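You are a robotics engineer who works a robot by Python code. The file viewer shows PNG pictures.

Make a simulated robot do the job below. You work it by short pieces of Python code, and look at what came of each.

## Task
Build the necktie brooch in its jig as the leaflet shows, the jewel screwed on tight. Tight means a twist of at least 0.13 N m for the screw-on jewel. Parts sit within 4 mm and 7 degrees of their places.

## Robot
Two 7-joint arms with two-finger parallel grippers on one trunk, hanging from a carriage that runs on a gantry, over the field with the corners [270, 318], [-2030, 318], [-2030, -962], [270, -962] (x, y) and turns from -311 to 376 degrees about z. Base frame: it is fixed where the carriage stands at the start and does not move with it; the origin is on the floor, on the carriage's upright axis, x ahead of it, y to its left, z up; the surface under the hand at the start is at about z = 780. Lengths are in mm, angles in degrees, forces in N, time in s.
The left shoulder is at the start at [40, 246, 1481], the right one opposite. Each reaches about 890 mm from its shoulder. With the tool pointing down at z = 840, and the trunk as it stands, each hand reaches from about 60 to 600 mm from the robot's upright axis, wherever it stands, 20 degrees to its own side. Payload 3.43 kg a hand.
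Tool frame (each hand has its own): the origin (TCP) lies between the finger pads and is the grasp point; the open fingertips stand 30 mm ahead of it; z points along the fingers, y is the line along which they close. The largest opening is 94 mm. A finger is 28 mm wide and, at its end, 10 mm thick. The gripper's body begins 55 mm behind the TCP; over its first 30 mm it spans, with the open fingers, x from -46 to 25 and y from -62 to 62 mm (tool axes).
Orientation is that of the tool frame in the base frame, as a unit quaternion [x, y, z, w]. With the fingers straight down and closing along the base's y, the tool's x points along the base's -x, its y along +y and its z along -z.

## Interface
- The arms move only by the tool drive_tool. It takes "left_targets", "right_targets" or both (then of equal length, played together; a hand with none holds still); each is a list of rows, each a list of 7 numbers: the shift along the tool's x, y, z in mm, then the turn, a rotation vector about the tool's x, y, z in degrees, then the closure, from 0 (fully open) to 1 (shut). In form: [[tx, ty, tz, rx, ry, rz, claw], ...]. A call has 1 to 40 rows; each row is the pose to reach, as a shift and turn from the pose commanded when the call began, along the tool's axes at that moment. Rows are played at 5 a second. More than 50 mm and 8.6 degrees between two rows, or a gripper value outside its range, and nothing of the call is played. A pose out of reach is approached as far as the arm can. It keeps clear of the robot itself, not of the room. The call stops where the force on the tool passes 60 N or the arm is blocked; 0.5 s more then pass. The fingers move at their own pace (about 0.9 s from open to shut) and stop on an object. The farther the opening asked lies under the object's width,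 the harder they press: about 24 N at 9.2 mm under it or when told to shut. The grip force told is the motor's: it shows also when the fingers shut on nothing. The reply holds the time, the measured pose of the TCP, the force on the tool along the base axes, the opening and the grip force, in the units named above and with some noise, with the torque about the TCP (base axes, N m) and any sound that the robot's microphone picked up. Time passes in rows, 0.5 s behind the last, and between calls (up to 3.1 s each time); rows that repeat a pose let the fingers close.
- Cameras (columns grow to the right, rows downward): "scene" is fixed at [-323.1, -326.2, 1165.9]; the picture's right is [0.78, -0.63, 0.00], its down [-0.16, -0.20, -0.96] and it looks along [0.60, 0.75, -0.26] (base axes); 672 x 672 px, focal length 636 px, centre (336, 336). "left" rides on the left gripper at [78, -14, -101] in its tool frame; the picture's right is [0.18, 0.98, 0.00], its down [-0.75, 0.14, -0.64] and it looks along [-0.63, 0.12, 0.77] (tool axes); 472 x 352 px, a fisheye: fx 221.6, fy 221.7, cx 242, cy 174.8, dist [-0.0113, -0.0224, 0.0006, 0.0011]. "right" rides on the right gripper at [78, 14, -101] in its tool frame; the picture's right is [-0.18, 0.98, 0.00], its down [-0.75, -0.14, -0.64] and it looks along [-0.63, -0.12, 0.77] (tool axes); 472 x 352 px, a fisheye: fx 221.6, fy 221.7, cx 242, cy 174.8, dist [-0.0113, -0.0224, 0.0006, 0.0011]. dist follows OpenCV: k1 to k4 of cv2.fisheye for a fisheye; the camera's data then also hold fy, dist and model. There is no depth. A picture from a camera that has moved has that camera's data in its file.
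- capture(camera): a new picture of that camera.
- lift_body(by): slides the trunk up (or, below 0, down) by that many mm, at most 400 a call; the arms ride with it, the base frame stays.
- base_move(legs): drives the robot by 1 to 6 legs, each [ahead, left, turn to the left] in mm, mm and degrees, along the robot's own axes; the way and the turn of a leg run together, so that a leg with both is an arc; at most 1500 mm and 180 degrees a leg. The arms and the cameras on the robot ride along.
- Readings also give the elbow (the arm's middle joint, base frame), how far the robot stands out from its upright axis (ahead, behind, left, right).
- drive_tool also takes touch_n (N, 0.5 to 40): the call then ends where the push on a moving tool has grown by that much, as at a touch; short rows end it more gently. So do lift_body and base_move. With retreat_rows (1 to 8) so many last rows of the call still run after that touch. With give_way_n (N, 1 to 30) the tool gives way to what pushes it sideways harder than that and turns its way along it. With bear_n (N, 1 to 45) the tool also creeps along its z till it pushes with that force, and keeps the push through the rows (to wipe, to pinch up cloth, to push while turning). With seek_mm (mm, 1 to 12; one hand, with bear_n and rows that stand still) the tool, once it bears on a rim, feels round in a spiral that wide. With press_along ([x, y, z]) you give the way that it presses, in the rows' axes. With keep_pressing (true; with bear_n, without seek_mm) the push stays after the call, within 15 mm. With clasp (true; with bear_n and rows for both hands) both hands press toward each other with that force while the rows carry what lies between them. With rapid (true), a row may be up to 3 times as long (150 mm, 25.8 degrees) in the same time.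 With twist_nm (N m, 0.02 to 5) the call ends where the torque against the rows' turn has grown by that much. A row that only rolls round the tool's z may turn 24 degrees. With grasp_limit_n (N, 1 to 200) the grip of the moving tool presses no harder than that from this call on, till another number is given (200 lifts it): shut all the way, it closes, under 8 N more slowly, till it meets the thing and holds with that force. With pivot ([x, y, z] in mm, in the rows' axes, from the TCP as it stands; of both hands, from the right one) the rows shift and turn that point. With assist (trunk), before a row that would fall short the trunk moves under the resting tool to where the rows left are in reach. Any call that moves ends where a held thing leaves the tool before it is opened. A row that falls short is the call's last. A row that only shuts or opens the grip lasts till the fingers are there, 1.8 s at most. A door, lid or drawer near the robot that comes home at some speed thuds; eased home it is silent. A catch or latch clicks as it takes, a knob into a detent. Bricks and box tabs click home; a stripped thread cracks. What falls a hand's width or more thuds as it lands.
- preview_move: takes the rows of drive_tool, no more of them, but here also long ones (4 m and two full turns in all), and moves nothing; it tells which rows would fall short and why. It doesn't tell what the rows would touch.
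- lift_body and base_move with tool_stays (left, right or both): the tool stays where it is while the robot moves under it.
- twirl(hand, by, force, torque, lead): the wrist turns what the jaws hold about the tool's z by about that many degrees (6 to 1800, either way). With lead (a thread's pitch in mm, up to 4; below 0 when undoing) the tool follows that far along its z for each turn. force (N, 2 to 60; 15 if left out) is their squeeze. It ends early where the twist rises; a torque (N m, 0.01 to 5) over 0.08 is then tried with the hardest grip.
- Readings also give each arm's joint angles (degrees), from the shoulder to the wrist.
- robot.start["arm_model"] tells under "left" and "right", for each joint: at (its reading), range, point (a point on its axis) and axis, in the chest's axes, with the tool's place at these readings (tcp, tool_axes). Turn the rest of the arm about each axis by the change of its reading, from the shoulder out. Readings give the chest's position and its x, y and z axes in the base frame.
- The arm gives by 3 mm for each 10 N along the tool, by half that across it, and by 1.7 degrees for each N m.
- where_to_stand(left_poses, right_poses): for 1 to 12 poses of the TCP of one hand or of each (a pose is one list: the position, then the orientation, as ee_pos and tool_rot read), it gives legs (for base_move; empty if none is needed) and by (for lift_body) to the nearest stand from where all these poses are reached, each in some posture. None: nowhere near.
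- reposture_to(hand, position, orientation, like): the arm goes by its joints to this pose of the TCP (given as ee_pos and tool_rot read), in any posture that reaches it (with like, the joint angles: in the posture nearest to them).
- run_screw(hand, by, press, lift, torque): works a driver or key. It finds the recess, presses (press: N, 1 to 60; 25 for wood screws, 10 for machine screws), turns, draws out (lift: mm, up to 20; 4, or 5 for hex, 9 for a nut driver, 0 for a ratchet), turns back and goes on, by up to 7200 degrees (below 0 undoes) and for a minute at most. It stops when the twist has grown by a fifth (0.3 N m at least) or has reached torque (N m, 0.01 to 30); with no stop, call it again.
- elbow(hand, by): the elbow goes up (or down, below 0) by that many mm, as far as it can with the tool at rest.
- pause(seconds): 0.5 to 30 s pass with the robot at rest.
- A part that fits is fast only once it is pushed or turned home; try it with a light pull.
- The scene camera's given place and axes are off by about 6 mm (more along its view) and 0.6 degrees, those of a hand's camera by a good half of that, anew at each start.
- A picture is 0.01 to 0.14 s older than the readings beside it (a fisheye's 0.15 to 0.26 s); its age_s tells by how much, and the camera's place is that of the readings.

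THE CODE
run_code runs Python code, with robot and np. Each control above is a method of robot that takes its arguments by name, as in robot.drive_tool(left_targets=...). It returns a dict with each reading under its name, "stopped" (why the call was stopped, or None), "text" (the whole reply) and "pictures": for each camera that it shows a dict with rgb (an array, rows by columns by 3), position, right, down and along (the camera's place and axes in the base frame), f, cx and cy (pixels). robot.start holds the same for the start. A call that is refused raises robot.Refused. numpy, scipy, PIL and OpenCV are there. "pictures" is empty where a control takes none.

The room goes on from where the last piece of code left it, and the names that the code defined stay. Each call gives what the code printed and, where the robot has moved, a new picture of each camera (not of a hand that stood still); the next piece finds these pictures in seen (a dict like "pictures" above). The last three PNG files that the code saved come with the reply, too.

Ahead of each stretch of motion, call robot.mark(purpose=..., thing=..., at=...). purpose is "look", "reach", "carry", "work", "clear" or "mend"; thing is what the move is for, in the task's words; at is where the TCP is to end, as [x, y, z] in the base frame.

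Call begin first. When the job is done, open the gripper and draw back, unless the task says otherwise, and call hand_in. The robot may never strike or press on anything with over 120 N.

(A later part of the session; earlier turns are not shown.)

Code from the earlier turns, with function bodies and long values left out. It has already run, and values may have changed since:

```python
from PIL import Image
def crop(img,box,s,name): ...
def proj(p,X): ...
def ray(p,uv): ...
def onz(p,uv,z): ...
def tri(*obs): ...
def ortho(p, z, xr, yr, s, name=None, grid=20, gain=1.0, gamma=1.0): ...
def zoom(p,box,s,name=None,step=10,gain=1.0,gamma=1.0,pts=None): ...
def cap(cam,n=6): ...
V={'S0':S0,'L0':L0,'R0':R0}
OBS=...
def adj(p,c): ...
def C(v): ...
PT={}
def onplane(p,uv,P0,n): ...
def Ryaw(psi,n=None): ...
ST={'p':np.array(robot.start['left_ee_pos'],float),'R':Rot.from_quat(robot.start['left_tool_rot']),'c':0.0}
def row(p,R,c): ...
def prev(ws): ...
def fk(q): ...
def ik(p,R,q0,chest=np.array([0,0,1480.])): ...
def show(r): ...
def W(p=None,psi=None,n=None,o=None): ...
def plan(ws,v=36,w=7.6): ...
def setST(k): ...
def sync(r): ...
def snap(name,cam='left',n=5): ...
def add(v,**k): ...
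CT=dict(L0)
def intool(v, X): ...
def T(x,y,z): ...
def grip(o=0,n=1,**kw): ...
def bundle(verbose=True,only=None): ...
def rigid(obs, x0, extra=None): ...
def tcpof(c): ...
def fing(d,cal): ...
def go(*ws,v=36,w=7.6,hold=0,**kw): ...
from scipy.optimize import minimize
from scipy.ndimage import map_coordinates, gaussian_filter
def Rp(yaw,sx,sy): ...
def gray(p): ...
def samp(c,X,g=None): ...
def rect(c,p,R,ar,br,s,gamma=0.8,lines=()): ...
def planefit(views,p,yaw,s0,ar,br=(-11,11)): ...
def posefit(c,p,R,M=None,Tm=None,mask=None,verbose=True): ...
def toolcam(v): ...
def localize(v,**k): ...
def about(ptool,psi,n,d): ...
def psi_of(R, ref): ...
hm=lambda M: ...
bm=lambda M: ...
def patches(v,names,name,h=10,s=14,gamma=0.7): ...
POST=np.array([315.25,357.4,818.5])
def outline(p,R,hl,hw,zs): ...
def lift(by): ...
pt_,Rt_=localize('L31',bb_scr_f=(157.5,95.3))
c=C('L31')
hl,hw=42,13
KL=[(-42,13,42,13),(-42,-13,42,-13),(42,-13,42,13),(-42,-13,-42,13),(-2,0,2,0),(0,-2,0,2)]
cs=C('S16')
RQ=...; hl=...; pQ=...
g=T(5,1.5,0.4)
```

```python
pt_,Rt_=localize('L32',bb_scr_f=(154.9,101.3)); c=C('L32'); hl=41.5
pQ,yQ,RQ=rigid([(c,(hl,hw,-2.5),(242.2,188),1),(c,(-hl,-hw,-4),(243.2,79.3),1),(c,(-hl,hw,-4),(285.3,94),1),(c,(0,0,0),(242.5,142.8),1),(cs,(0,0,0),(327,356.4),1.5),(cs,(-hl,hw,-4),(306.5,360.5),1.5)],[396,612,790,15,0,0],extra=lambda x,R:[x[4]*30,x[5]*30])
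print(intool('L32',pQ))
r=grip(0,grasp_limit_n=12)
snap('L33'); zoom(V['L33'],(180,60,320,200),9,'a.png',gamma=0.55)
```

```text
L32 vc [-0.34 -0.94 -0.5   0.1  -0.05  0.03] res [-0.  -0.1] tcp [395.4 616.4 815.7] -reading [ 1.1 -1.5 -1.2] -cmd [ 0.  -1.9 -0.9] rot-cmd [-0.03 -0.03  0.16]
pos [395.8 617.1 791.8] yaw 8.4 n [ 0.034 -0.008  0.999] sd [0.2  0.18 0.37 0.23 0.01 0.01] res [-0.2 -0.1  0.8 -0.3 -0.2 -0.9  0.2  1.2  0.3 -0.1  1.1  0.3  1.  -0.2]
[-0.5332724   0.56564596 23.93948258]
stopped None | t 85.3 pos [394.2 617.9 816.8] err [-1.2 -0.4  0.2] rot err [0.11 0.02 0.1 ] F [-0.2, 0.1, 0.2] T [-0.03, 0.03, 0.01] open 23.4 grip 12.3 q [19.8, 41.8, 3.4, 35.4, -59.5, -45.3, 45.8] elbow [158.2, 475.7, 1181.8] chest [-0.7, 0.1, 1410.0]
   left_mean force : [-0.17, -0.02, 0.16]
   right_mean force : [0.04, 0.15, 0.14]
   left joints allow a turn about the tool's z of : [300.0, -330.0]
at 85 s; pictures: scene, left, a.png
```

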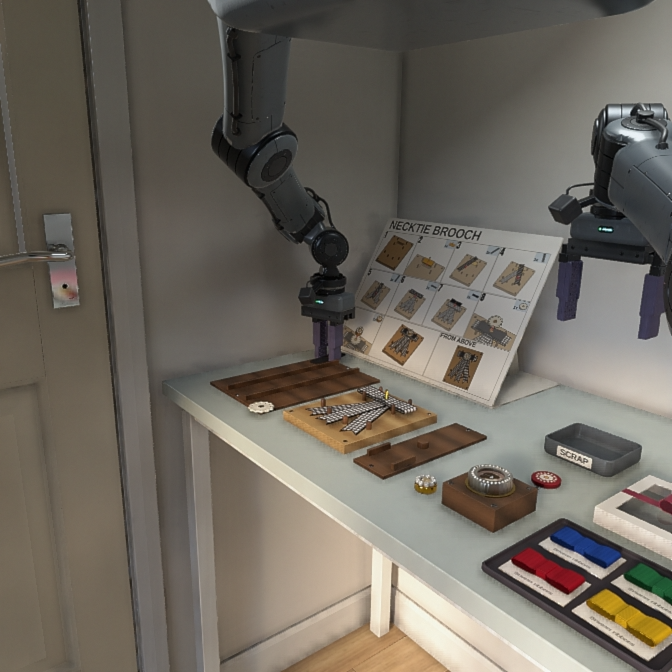

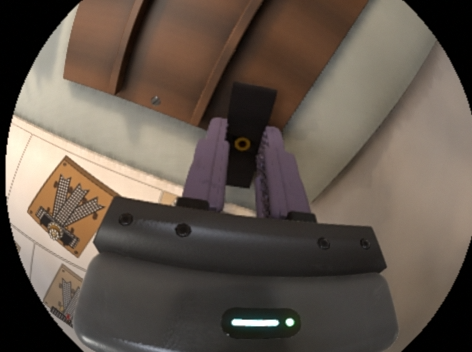

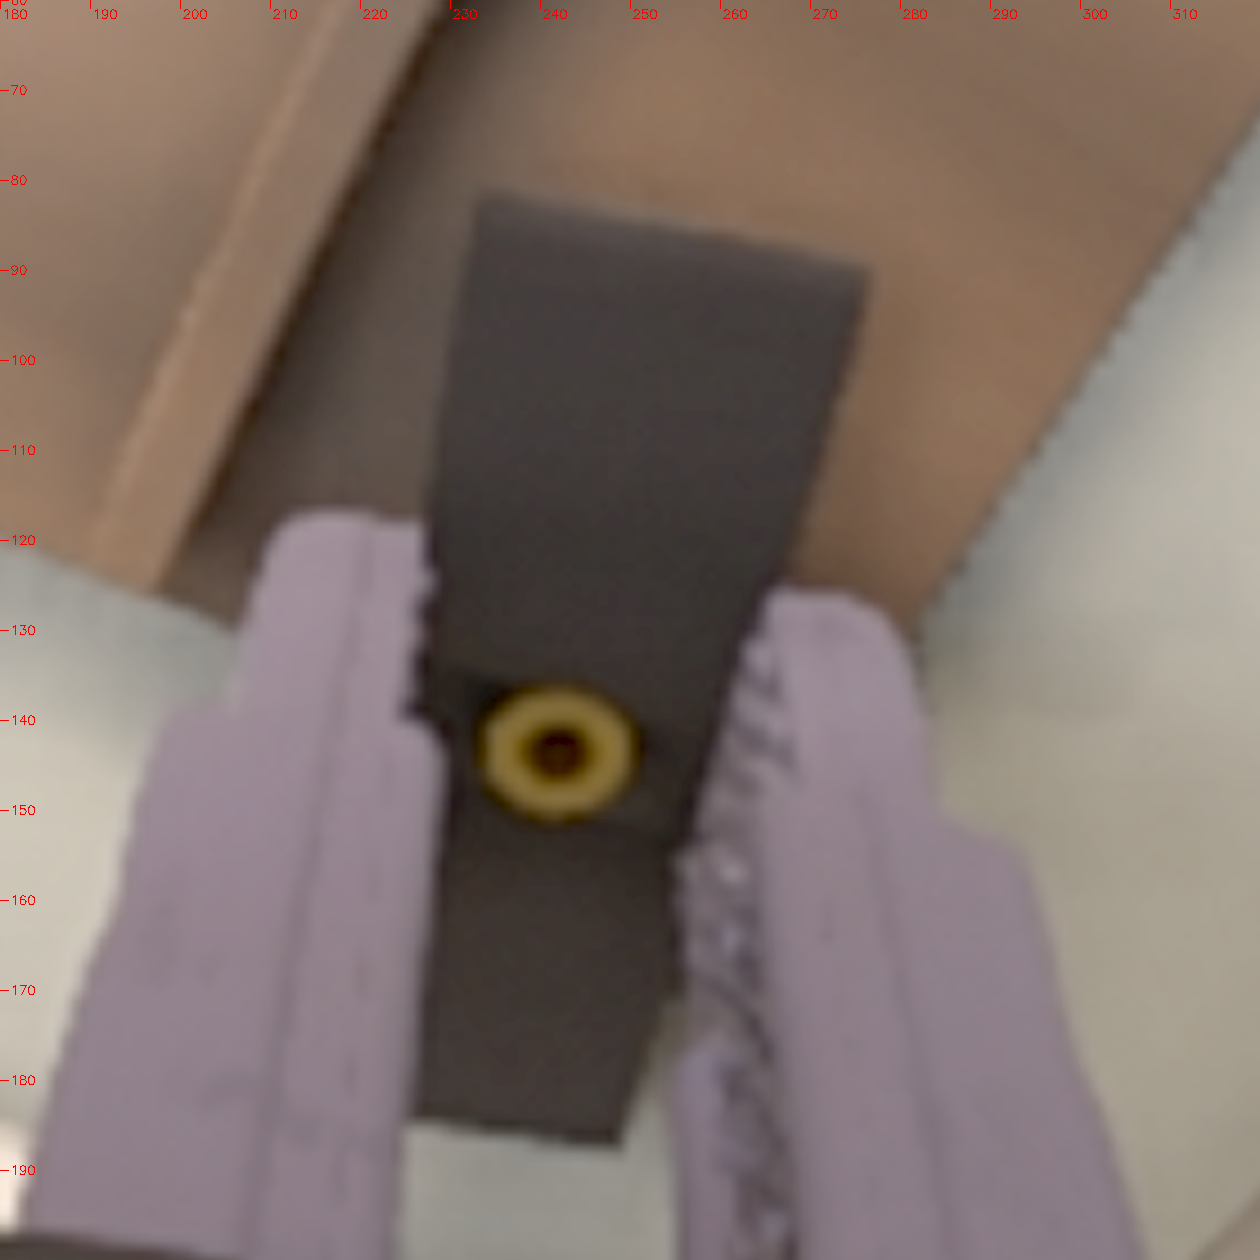

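```python
ph=onz(C(CT),(242,143.5),24.6); print(ph,[onz(C(CT),uv,27.5).round(1) for uv in [(233.3,81),(277.3,89.5),(249,188)]])
psi=-90.2; g=np.array([315.25,357.4,0])-Ryaw(psi).apply(ph)+[-0.6,0.6,0]; g[2]=853
robot.mark(purpose='carry',thing='black bow',at=[g[0],g[1],837.])
r=go(W(ST['p']+[0,0,28]),W([360,500,862],-35),W(g+[0,0,6],psi),W(g+[0,0,3]),W(g),v=28,hold=1)
snap('L34'); zoom(V['L34'],(180,40,320,200),8,'a.png',gamma=0.55,pts=[proj(C('L34'),PT[n]) for n in PT if n[:3] in('jig','peg','pos')])
patches('L34',['jig_scr_fl','jig_scr_nl','jig_scr_nr','bb_fr','pA','pB','pC','pD'],'b.png')
V['S18']=cap('scene',6); zoom(V['S18'],(340,365,440,425),14,'c.png',gamma=0.7)
```

```text
[-0.62081437  0.08148302 24.6       ] [array([ 39.9, -12.5,  27.5]), array([39.8, 14.2, 27.5]), array([-42.4,  13.4,  27.5])]
19 rows stopped None | t 89.3 pos [310.7 358.1 851.5] err [-3.9 -0.5 -1.5] rot err [ 0.16 -0.    0.2 ] F [-0.3, -0.1, 0.6] T [0.01, -0.02, -0.03] open 23.4 grip 11.6 q [-0.5, 50.7, -25.5, 99.5, -71.4, -43.1, 11.3] elbow [65.4, 498.2, 1187.8] chest [0.1, 0.7, 1410.7]
   left joints allow a turn about the tool's z of : [190.0, -170.0]
at 89 s; pictures: scene, left, a.png, b.png, c.png
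```

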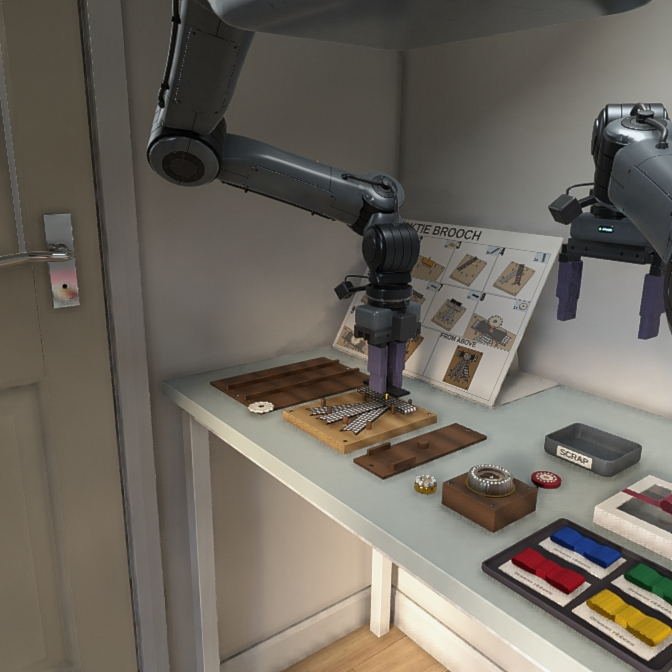

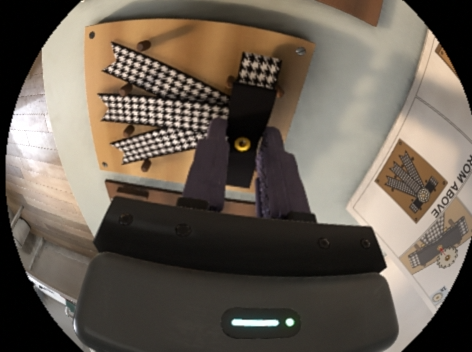

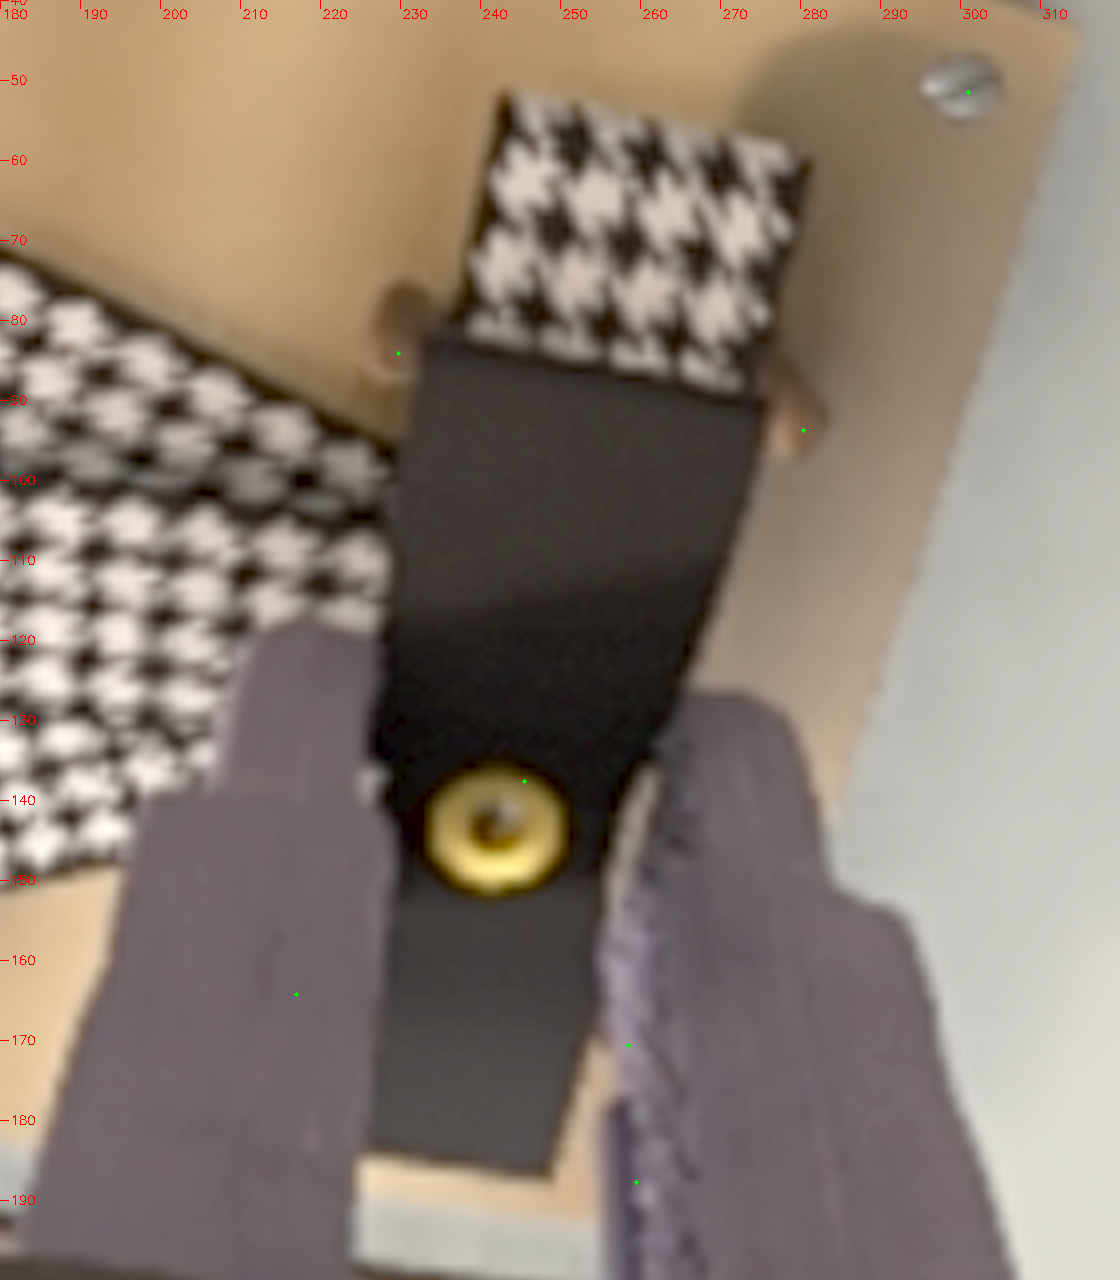

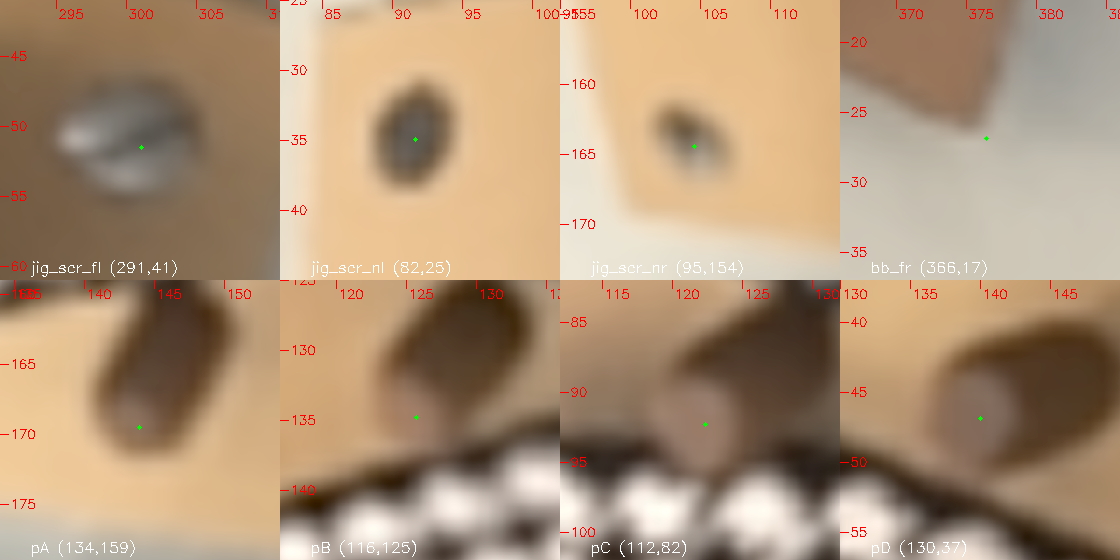

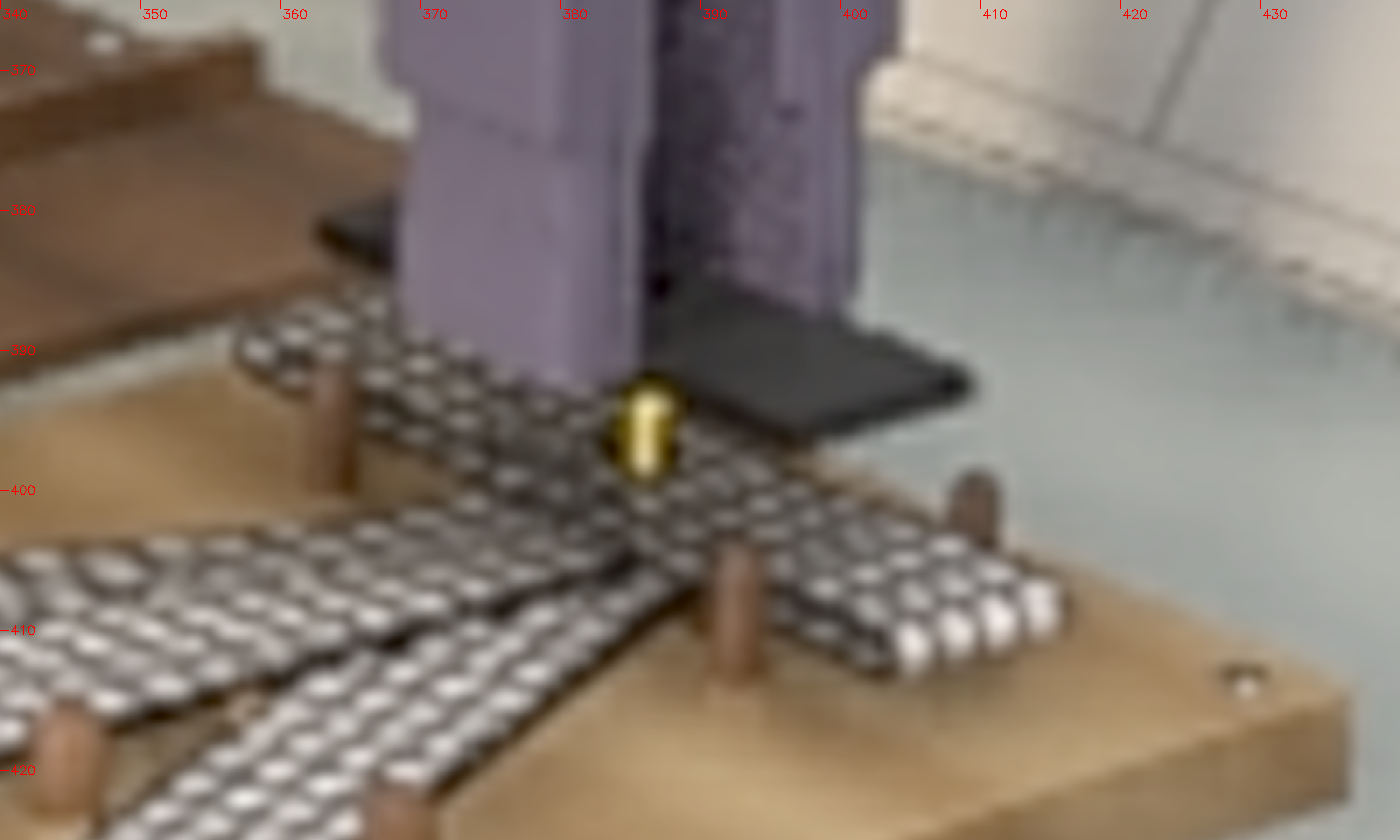

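```python
pt_,Rt_=localize('L34',jig_scr_fl=(300.4,50.9),jig_scr_nl=(91.6,34.6),jig_scr_nr=(104.6,164.2),bb_fr=(375.9,26.5),pA=(143.7,168.9),pB=(125.3,134.2),pC=(121.8,91.8),pD=(139.6,46.5))
ph=onz(C(CT),(242.1,143.7),24.6); e=pt_+Rt_.apply(ph); print('eyelet',e,POST)
def track(ref,v,names=None,h=7):
    # carry landmark picks from view ref to view v by matching patches laid on the horizontal plane
    out={}; cr,cv_=C(ref),C(v); gr,gv=gaussian_filter(gray(cr),.6),gaussian_filter(gray(cv_),.6)
    for n in names or [n for n in OBS if ref in OBS[n] and n in PT and n!='post']:
        X=onz(cr,OBS[n][ref],PT[n][2]); a,b=np.meshgrid(np.arange(-h,h+.1,.5),np.arange(-h,h+.1,.5)); G=np.stack([a,b,0*a],-1).reshape(-1,3); G=G[np.hypot(G[:,0],G[:,1])<(h if 'scr' in n or 'bb' in n else 5)]
        t=samp(cr,X+G,gr)[0]
        f=lambda d:-np.corrcoef(t,samp(cv_,X+G+[d[0],d[1],0],gv)[0])[0,1]
        d0=min(([i,j] for i in np.arange(-3,3.1,1) for j in np.arange(-3,3.1,1)),key=f); s=minimize(f,d0,method='Nelder-Mead',options=dict(initial_simplex=np.array(d0)+np.array([[0,0],[.4,0],[0,.4]]),xatol=.02))
        if -s.fun>0.85: out[n]=tuple(proj(cv_,X+[s.x[0],s.x[1],0]).round(2))
    print('tracked',list(out)); return localize(v,**out)
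d=POST-e; d[2]=0
r=go(W(ST['p']+0.3*d),hold=3)
snap('L35'); pt_,Rt_=track('L34','L35'); e=pt_+Rt_.apply(ph); print('eyelet',e,POST)
zoom(V['L35'],(210,110,280,170),14,'a.png',gamma=0.55,pts=[proj(C('L35'),POST)])
```

```text
L34 vc [ 0.4   0.39 -0.07 -0.01  0.   -0.01] res [-0.2 -0.2  0.   0.1  0.  -0.1 -0.1  0.  -0.1  0.1  0.1  0.1  0.2  0.
  0.  -0. ] tcp [312.9 358.7 851.7] -reading [2.2 0.6 0.2] -cmd [-1.7  0.1 -1.3] rot-cmd [ 0.24 -0.08  0.43]
eyelet [313.10587576 358.03044599 827.10565079] [315.25 357.4  818.5 ]
5 rows stopped None | t 90.4 pos [312.5 358.3 851.7] err [-2.7 -0.1 -1.3] rot err [ 0.24 -0.24 -0.29] F [0.1, 0.2, 0.3] T [0.02, -0.02, -0.02] open 23.6 grip 12.1 q [-0.2, 50.7, -25.6, 99.5, -71.8, -43.0, 11.1] elbow [67.0, 497.6, 1185.1] chest [0.1, 0.7, 1410.7]
   left_mean force : [-0.19, -0.08, -0.53]
   right_mean force : [-0.12, -0.01, -0.27]
   left joints allow a turn about the tool's z of : [190.0, -170.0]
tracked ['jig_scr_nr', 'jig_scr_fl', 'bb_fr', 'jig_scr_nl', 'pA', 'pB', 'pC', 'pD']
L35 vc [ 0.8  -0.73  0.51  0.02  0.06 -0.03] res [-0.1 -0.1 -0.   0.1 -0.1 -0.1 -0.1 -0.  -0.1  0.2  0.1  0.   0.2  0.
  0.1 -0.1] tcp [314.  358.6 852.3] -reading [1.5 0.3 0.6] -cmd [-1.2  0.1 -0.7] rot-cmd [ 0.21 -0.05 -0.05]
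eyelet [314.19294453 357.89919241 827.67141265] [315.25 357.4  818.5 ]
at 90 s; pictures: scene, a.png
```

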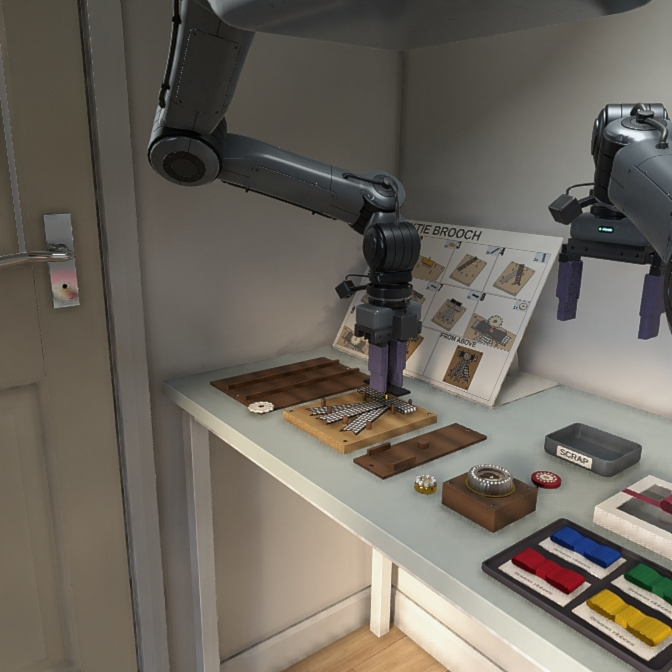

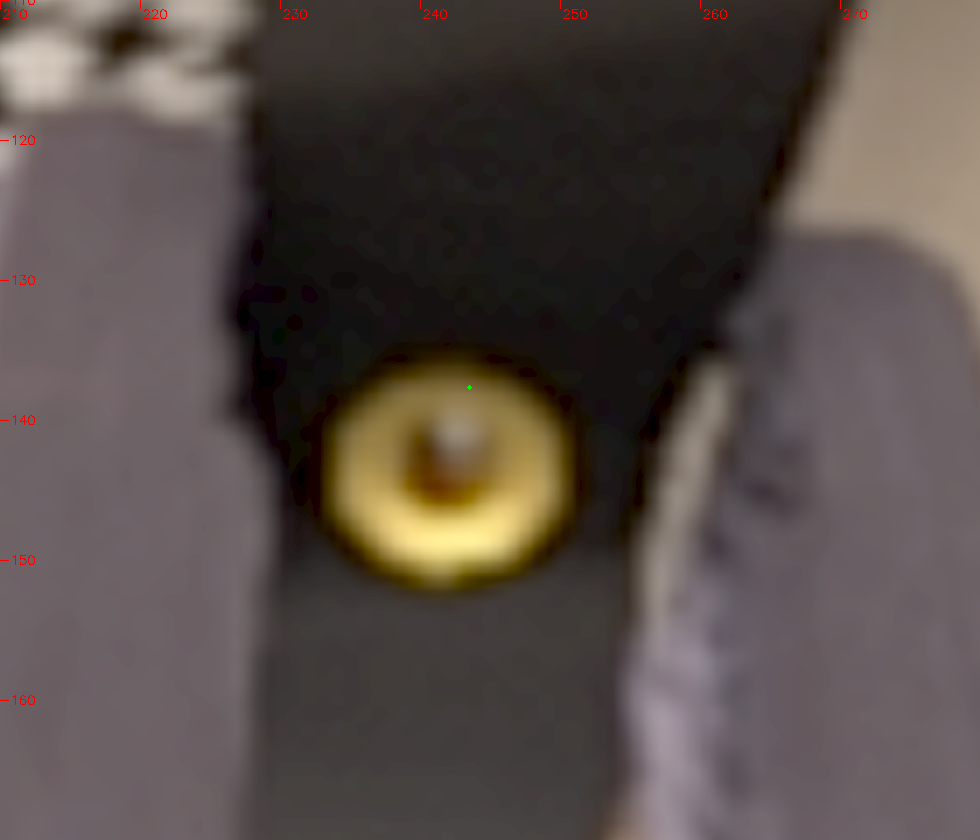

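```python
p=ST['p']+[0.8,-0.4,0]
r=go(W(p+[0,0,-1]),W(p+[0,0,-15.6]),v=2.0,touch_n=2.5)
snap('L36'); pt_,Rt_=track('L34','L36'); e=pt_+Rt_.apply(ph); print('eyelet',e,POST)
zoom(V['L36'],(180,40,320,200),8,'a.png',gamma=0.55,pts=[proj(C('L36'),POST)])
V['S19']=cap('scene',6); zoom(V['S19'],(340,365,440,425),14,'c.png',gamma=0.7)
```

```text
9 rows stopped stopped in row 4 (left hand): the force on the tool changed by as much as was asked; the commanded pose now lies on the row's line, as far along as the tool got | t 91.7 pos [316.  357.1 849.2] err [-0.  -0.9  0. ] rot err [ 0.24 -0.24 -0.29] F [-0.2, 0.4, -0.6] T [0.01, 0.01, -0.03] open 23.6 grip 11.3 q [0.1, 50.3, -26.0, 98.6, -71.2, -43.2, 10.4] elbow [70.2, 497.0, 1184.0] chest [0.1, 0.7, 1410.6]
   left joints allow a turn about the tool's z of : [190.0, -170.0]
   stopped in row 4 (left hand) : the force on the tool changed by as much as was asked; the commanded pose now lies on the row's line, as far along as the tool got
tracked ['jig_scr_nr', 'jig_scr_fl', 'bb_fr', 'jig_scr_nl', 'pA', 'pB', 'pC', 'pD']
L36 vc [ 0.83  0.39 -0.01 -0.06 -0.03  0.09] res [-0.2 -0.2  0.   0.1 -0.1  0.  -0.1 -0.  -0.   0.2  0.2  0.1  0.1 -0.
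 -0.  -0.2] tcp [315.6 357.3 848.6] -reading [-0.4  0.2 -0.6] -cmd [-0.4 -0.7 -0.6] rot-cmd [ 0.2  -0.13 -0.06]
eyelet [315.8643073  356.66431048 824.02434862] [315.25 357.4  818.5 ]
at 92 s; pictures: scene, left, a.png, c.png
```

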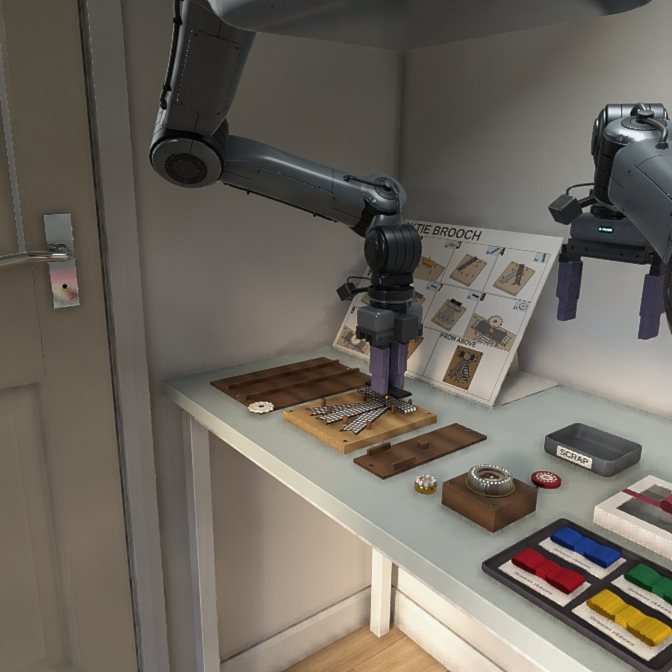

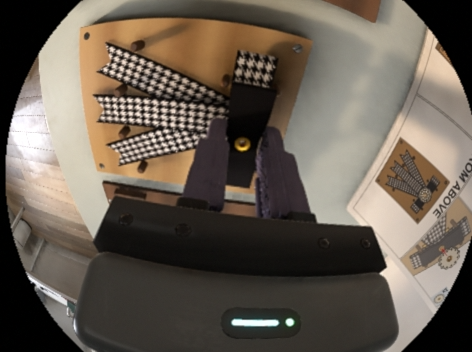

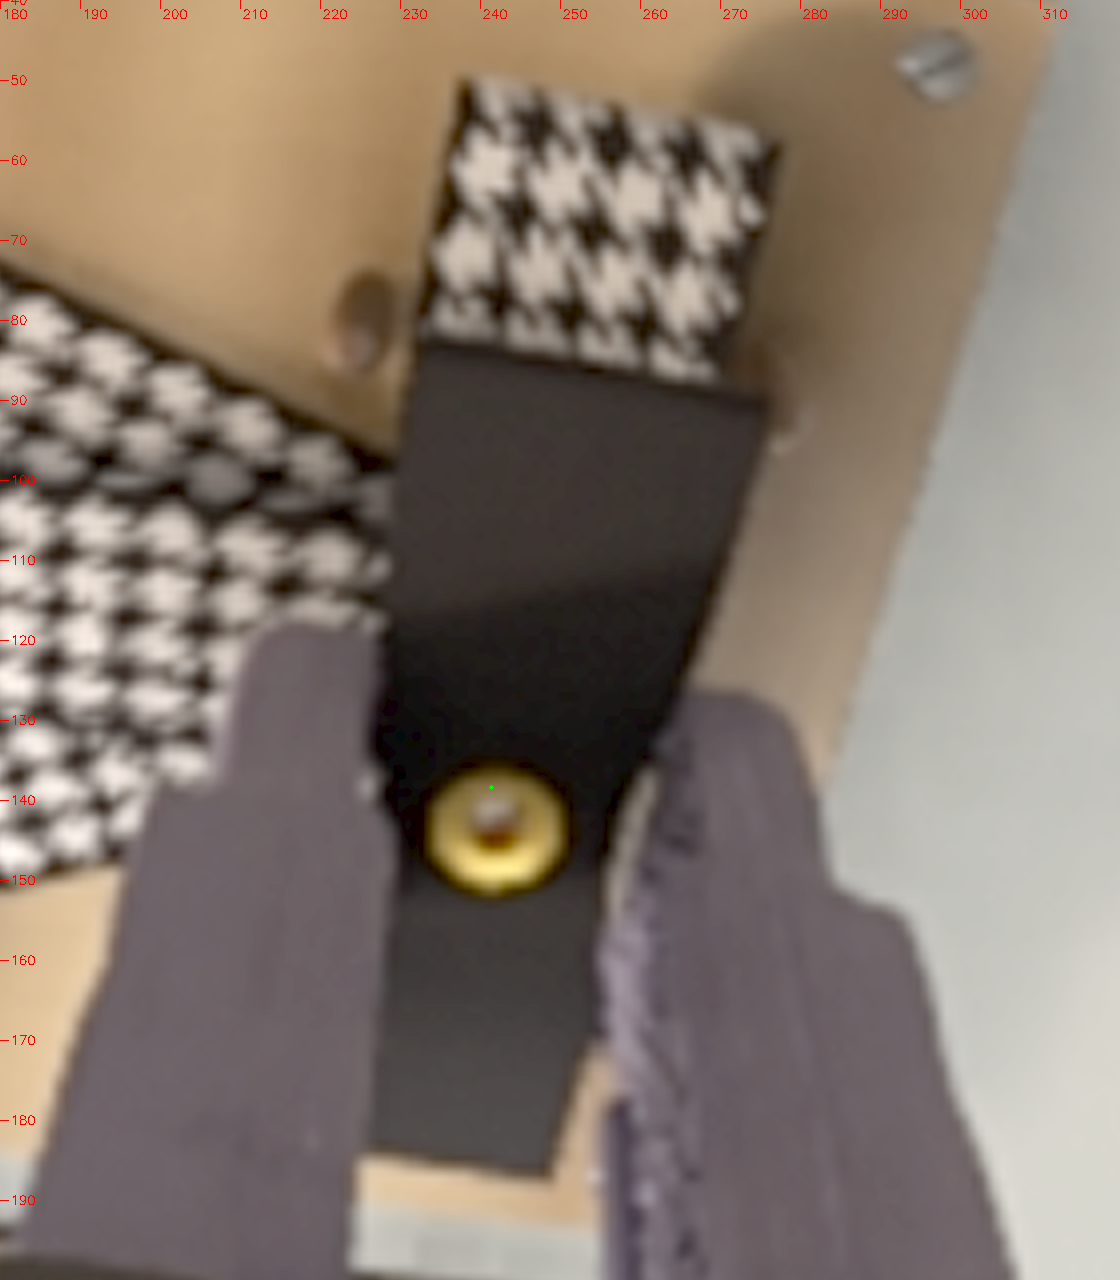

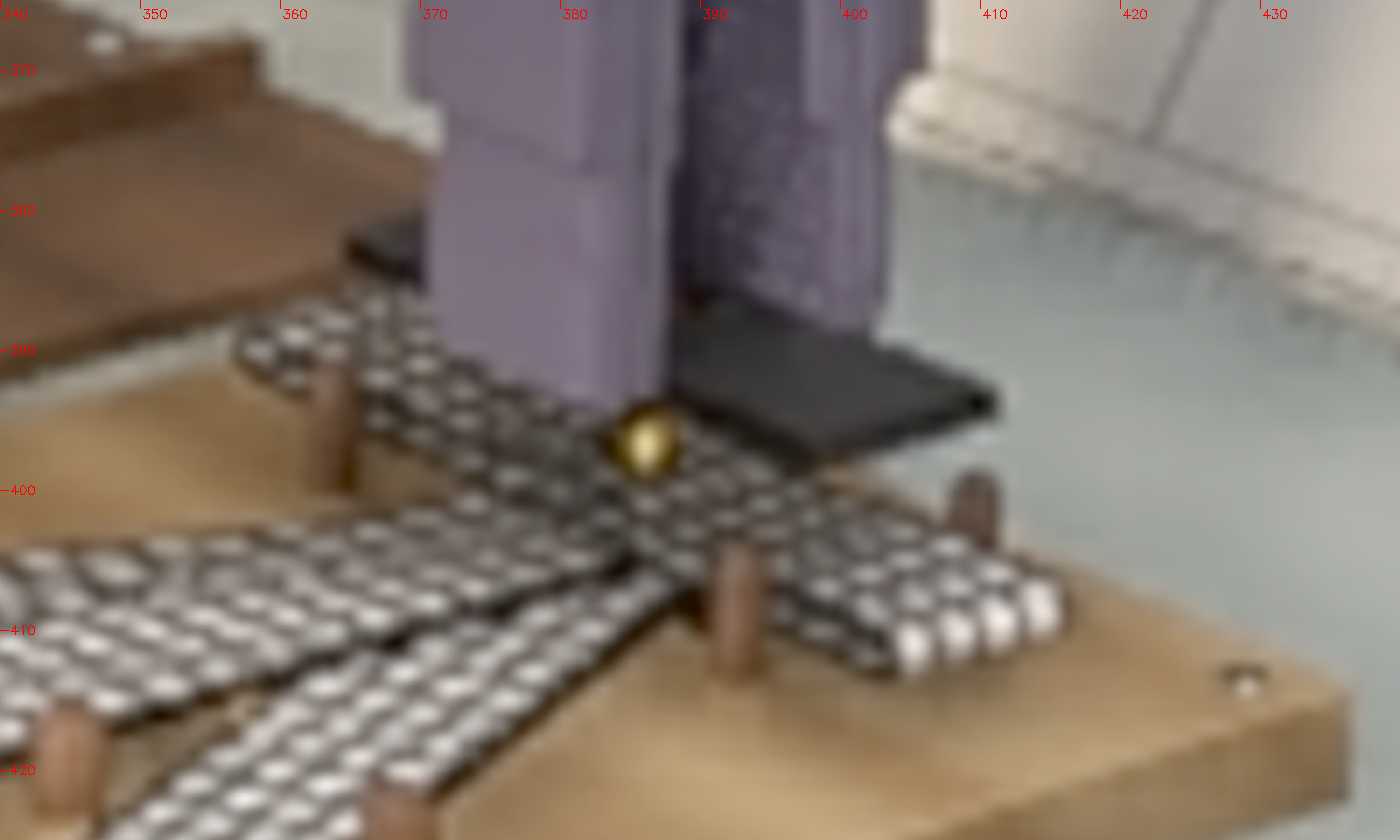

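```python
print('post in L29',onz(C('L29'),(241,153.2),817))
p=ST['p']+[-0.6,0.8,0]
r=go(W(p+[0,0,0.4]),W(p+[0,0,-0.3]),W(p+[0,0,-12]),v=1.8,touch_n=3)
snap('L37'); pt_,Rt_=track('L34','L37'); e=pt_+Rt_.apply(ph); print('eyelet',e,POST)
zoom(V['L37'],(180,40,320,200),8,'a.png',gamma=0.55,pts=[proj(C('L37'),POST)])
V['S19']=cap('scene',6); zoom(V['S19'],(340,365,440,425),14,'c.png',gamma=0.7)
```

```text
post in L29 [314.98485669 358.35503669 817.        ]
9 rows stopped stopped in row 4 (left hand): the force on the tool changed by as much as was asked; the commanded pose now lies on the row's line, as far along as the tool got | t 93.1 pos [313.1 358.4 847.7] err [-2.3 -0.4  0. ] rot err [ 0.24 -0.24 -0.29] F [0.3, 1.0, 0.0] T [0.0, -0.02, 0.01] open 23.6 grip 11.9 q [-0.1, 50.4, -26.0, 98.6, -70.8, -43.2, 10.1] elbow [67.7, 499.1, 1181.6] chest [0.1, 0.7, 1410.7]
   left joints allow a turn about the tool's z of : [190.0, -170.0]
   stopped in row 4 (left hand) : the force on the tool changed by as much as was asked; the commanded pose now lies on the row's line, as far along as the tool got
tracked ['jig_scr_nr', 'bb_fr', 'jig_scr_nl', 'pA', 'pB', 'pC', 'pD']
L37 vc [ 0.58 -0.58 -0.35  0.02 -0.03 -0.02] res [-0.2 -0.2 -0.1 -0.2 -0.1 -0.1 -0.2  0.2  0.2  0.2  0.1  0.1  0.2 -0.1] tcp [314.8 358.1 847.3] -reading [ 1.7 -0.3 -0.4] -cmd [-0.6 -0.8 -0.4] rot-cmd [ 0.21 -0.03 -0.04]
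eyelet [314.96944313 357.40085359 822.71664906] [315.25 357.4  818.5 ]
at 93 s; pictures: scene, a.png, c.png
```

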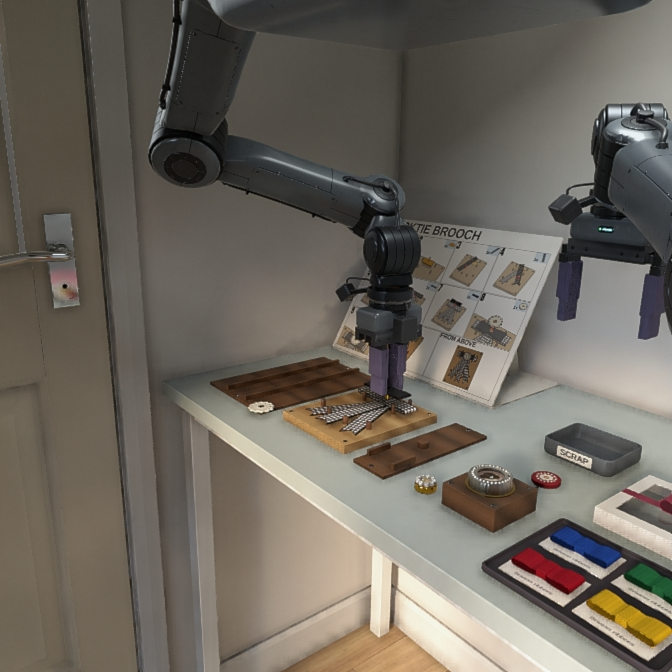

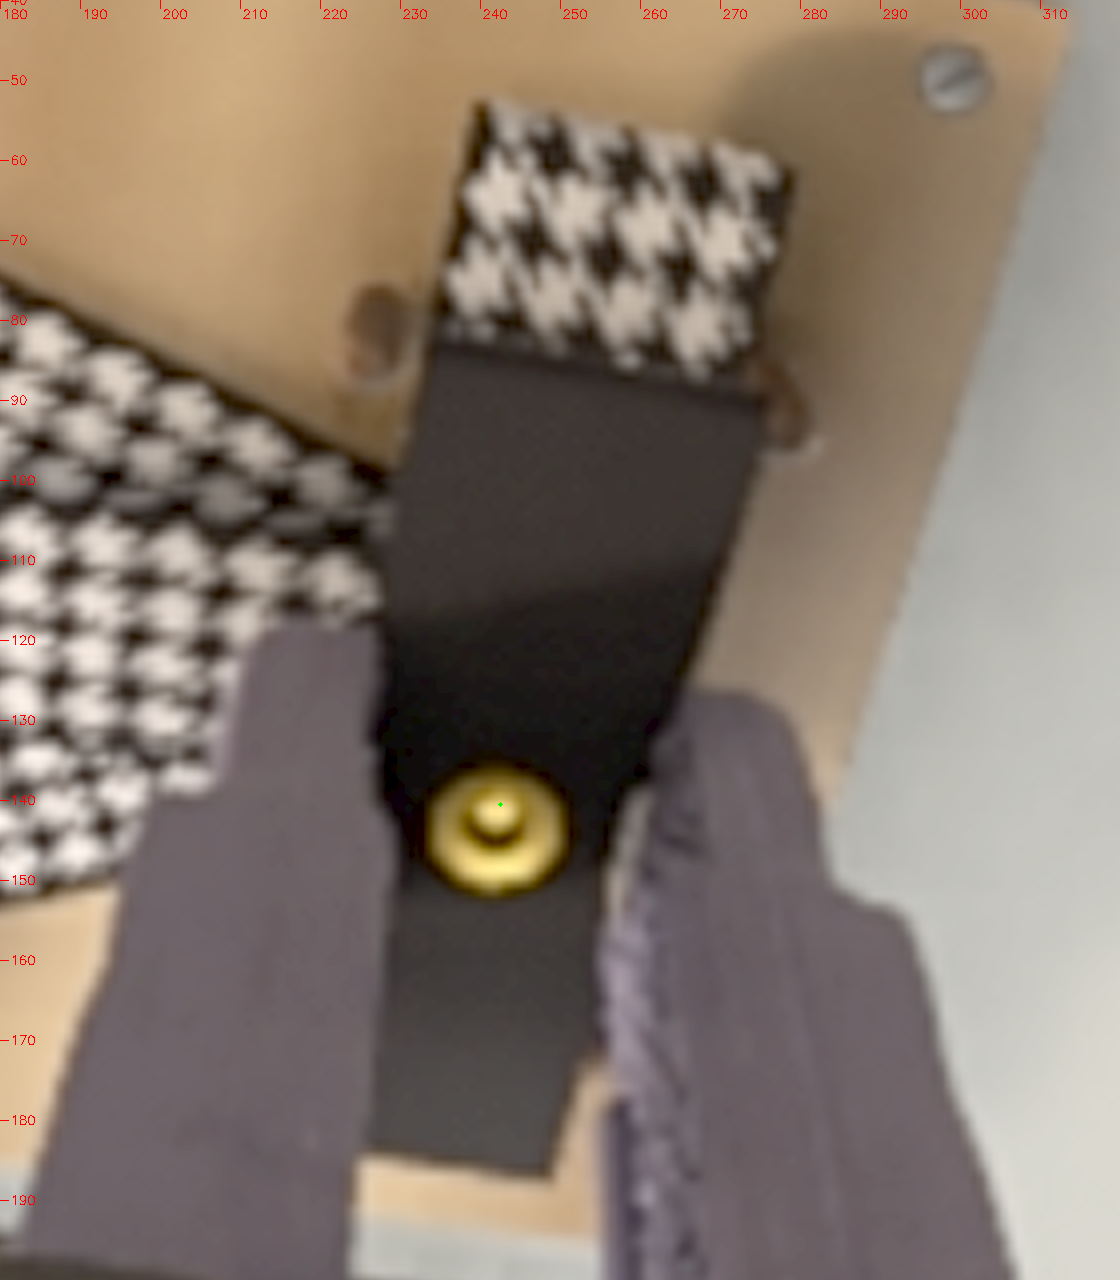

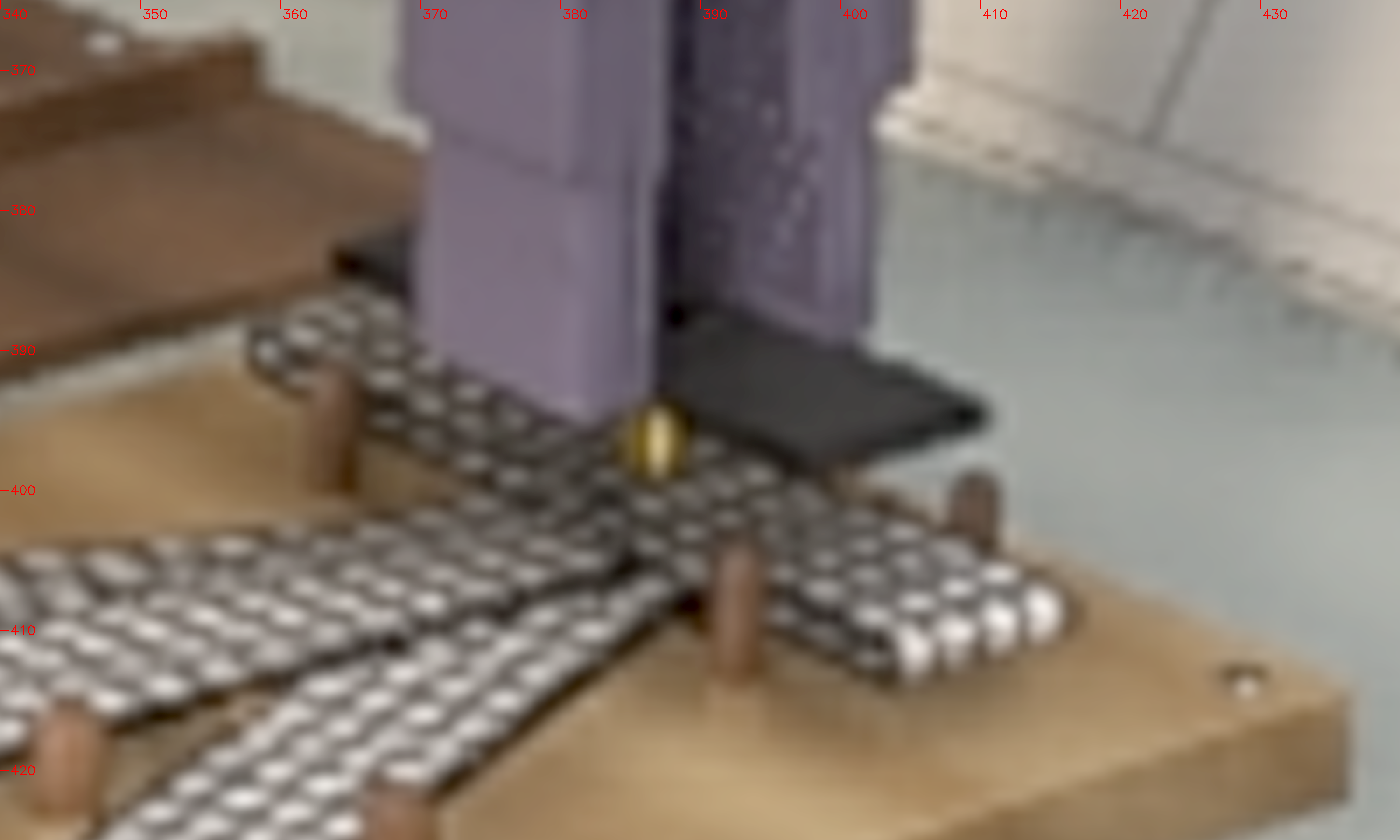

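```python
r=go(W(ST['p']+[0,0,-10.6]),v=2,touch_n=4)
snap('L38'); pt_,Rt_=track('L34','L38'); e=pt_+Rt_.apply(ph); print('eyelet',e,POST)
zoom(V['L38'],(180,40,320,200),8,'a.png',gamma=0.55,pts=[proj(C('L38'),POST)])
V['S19']=cap('scene',6); zoom(V['S19'],(340,365,440,425),14,'c.png',gamma=0.7)
zoom(V['S19'],(235,390,285,420),24,'b.png',gamma=1.0)
```

```text
7 rows stopped None | t 94.6 pos [314.4 358.2 839.1] err [-1.  -0.6  2. ] rot err [ 0.24 -0.24 -0.29] F [0.0, -0.7, -0.2] T [-0.01, 0.01, -0.08] open 23.6 grip 12.0 q [-0.2, 49.8, -26.6, 97.1, -68.8, -43.3, 8.1] elbow [69.6, 497.1, 1180.5] chest [0.1, 0.7, 1410.7]
   left joints allow a turn about the tool's z of : [190.0, -180.0]
tracked ['jig_scr_nr', 'jig_scr_fl', 'bb_fr', 'jig_scr_nl', 'pA', 'pB', 'pC', 'pD']
L38 vc [-0.71  1.71 -0.64  0.03  0.03 -0.1 ] res [-0.  -0.4  0.2 -0.  -0.1 -0.   0.1 -0.2 -0.1 -0.1  0.4  0.5  0.1  0.3
 -0.5 -0.1] tcp [314.7 358.2 839. ] -reading [ 0.3 -0.  -0.1] -cmd [-0.7 -0.6  1.9] rot-cmd [ 0.2  -0.03  0.02]
eyelet [314.85623749 357.51345998 814.41687421] [315.25 357.4  818.5 ]
at 95 s; pictures: scene, left, a.png, c.png, b.png
```

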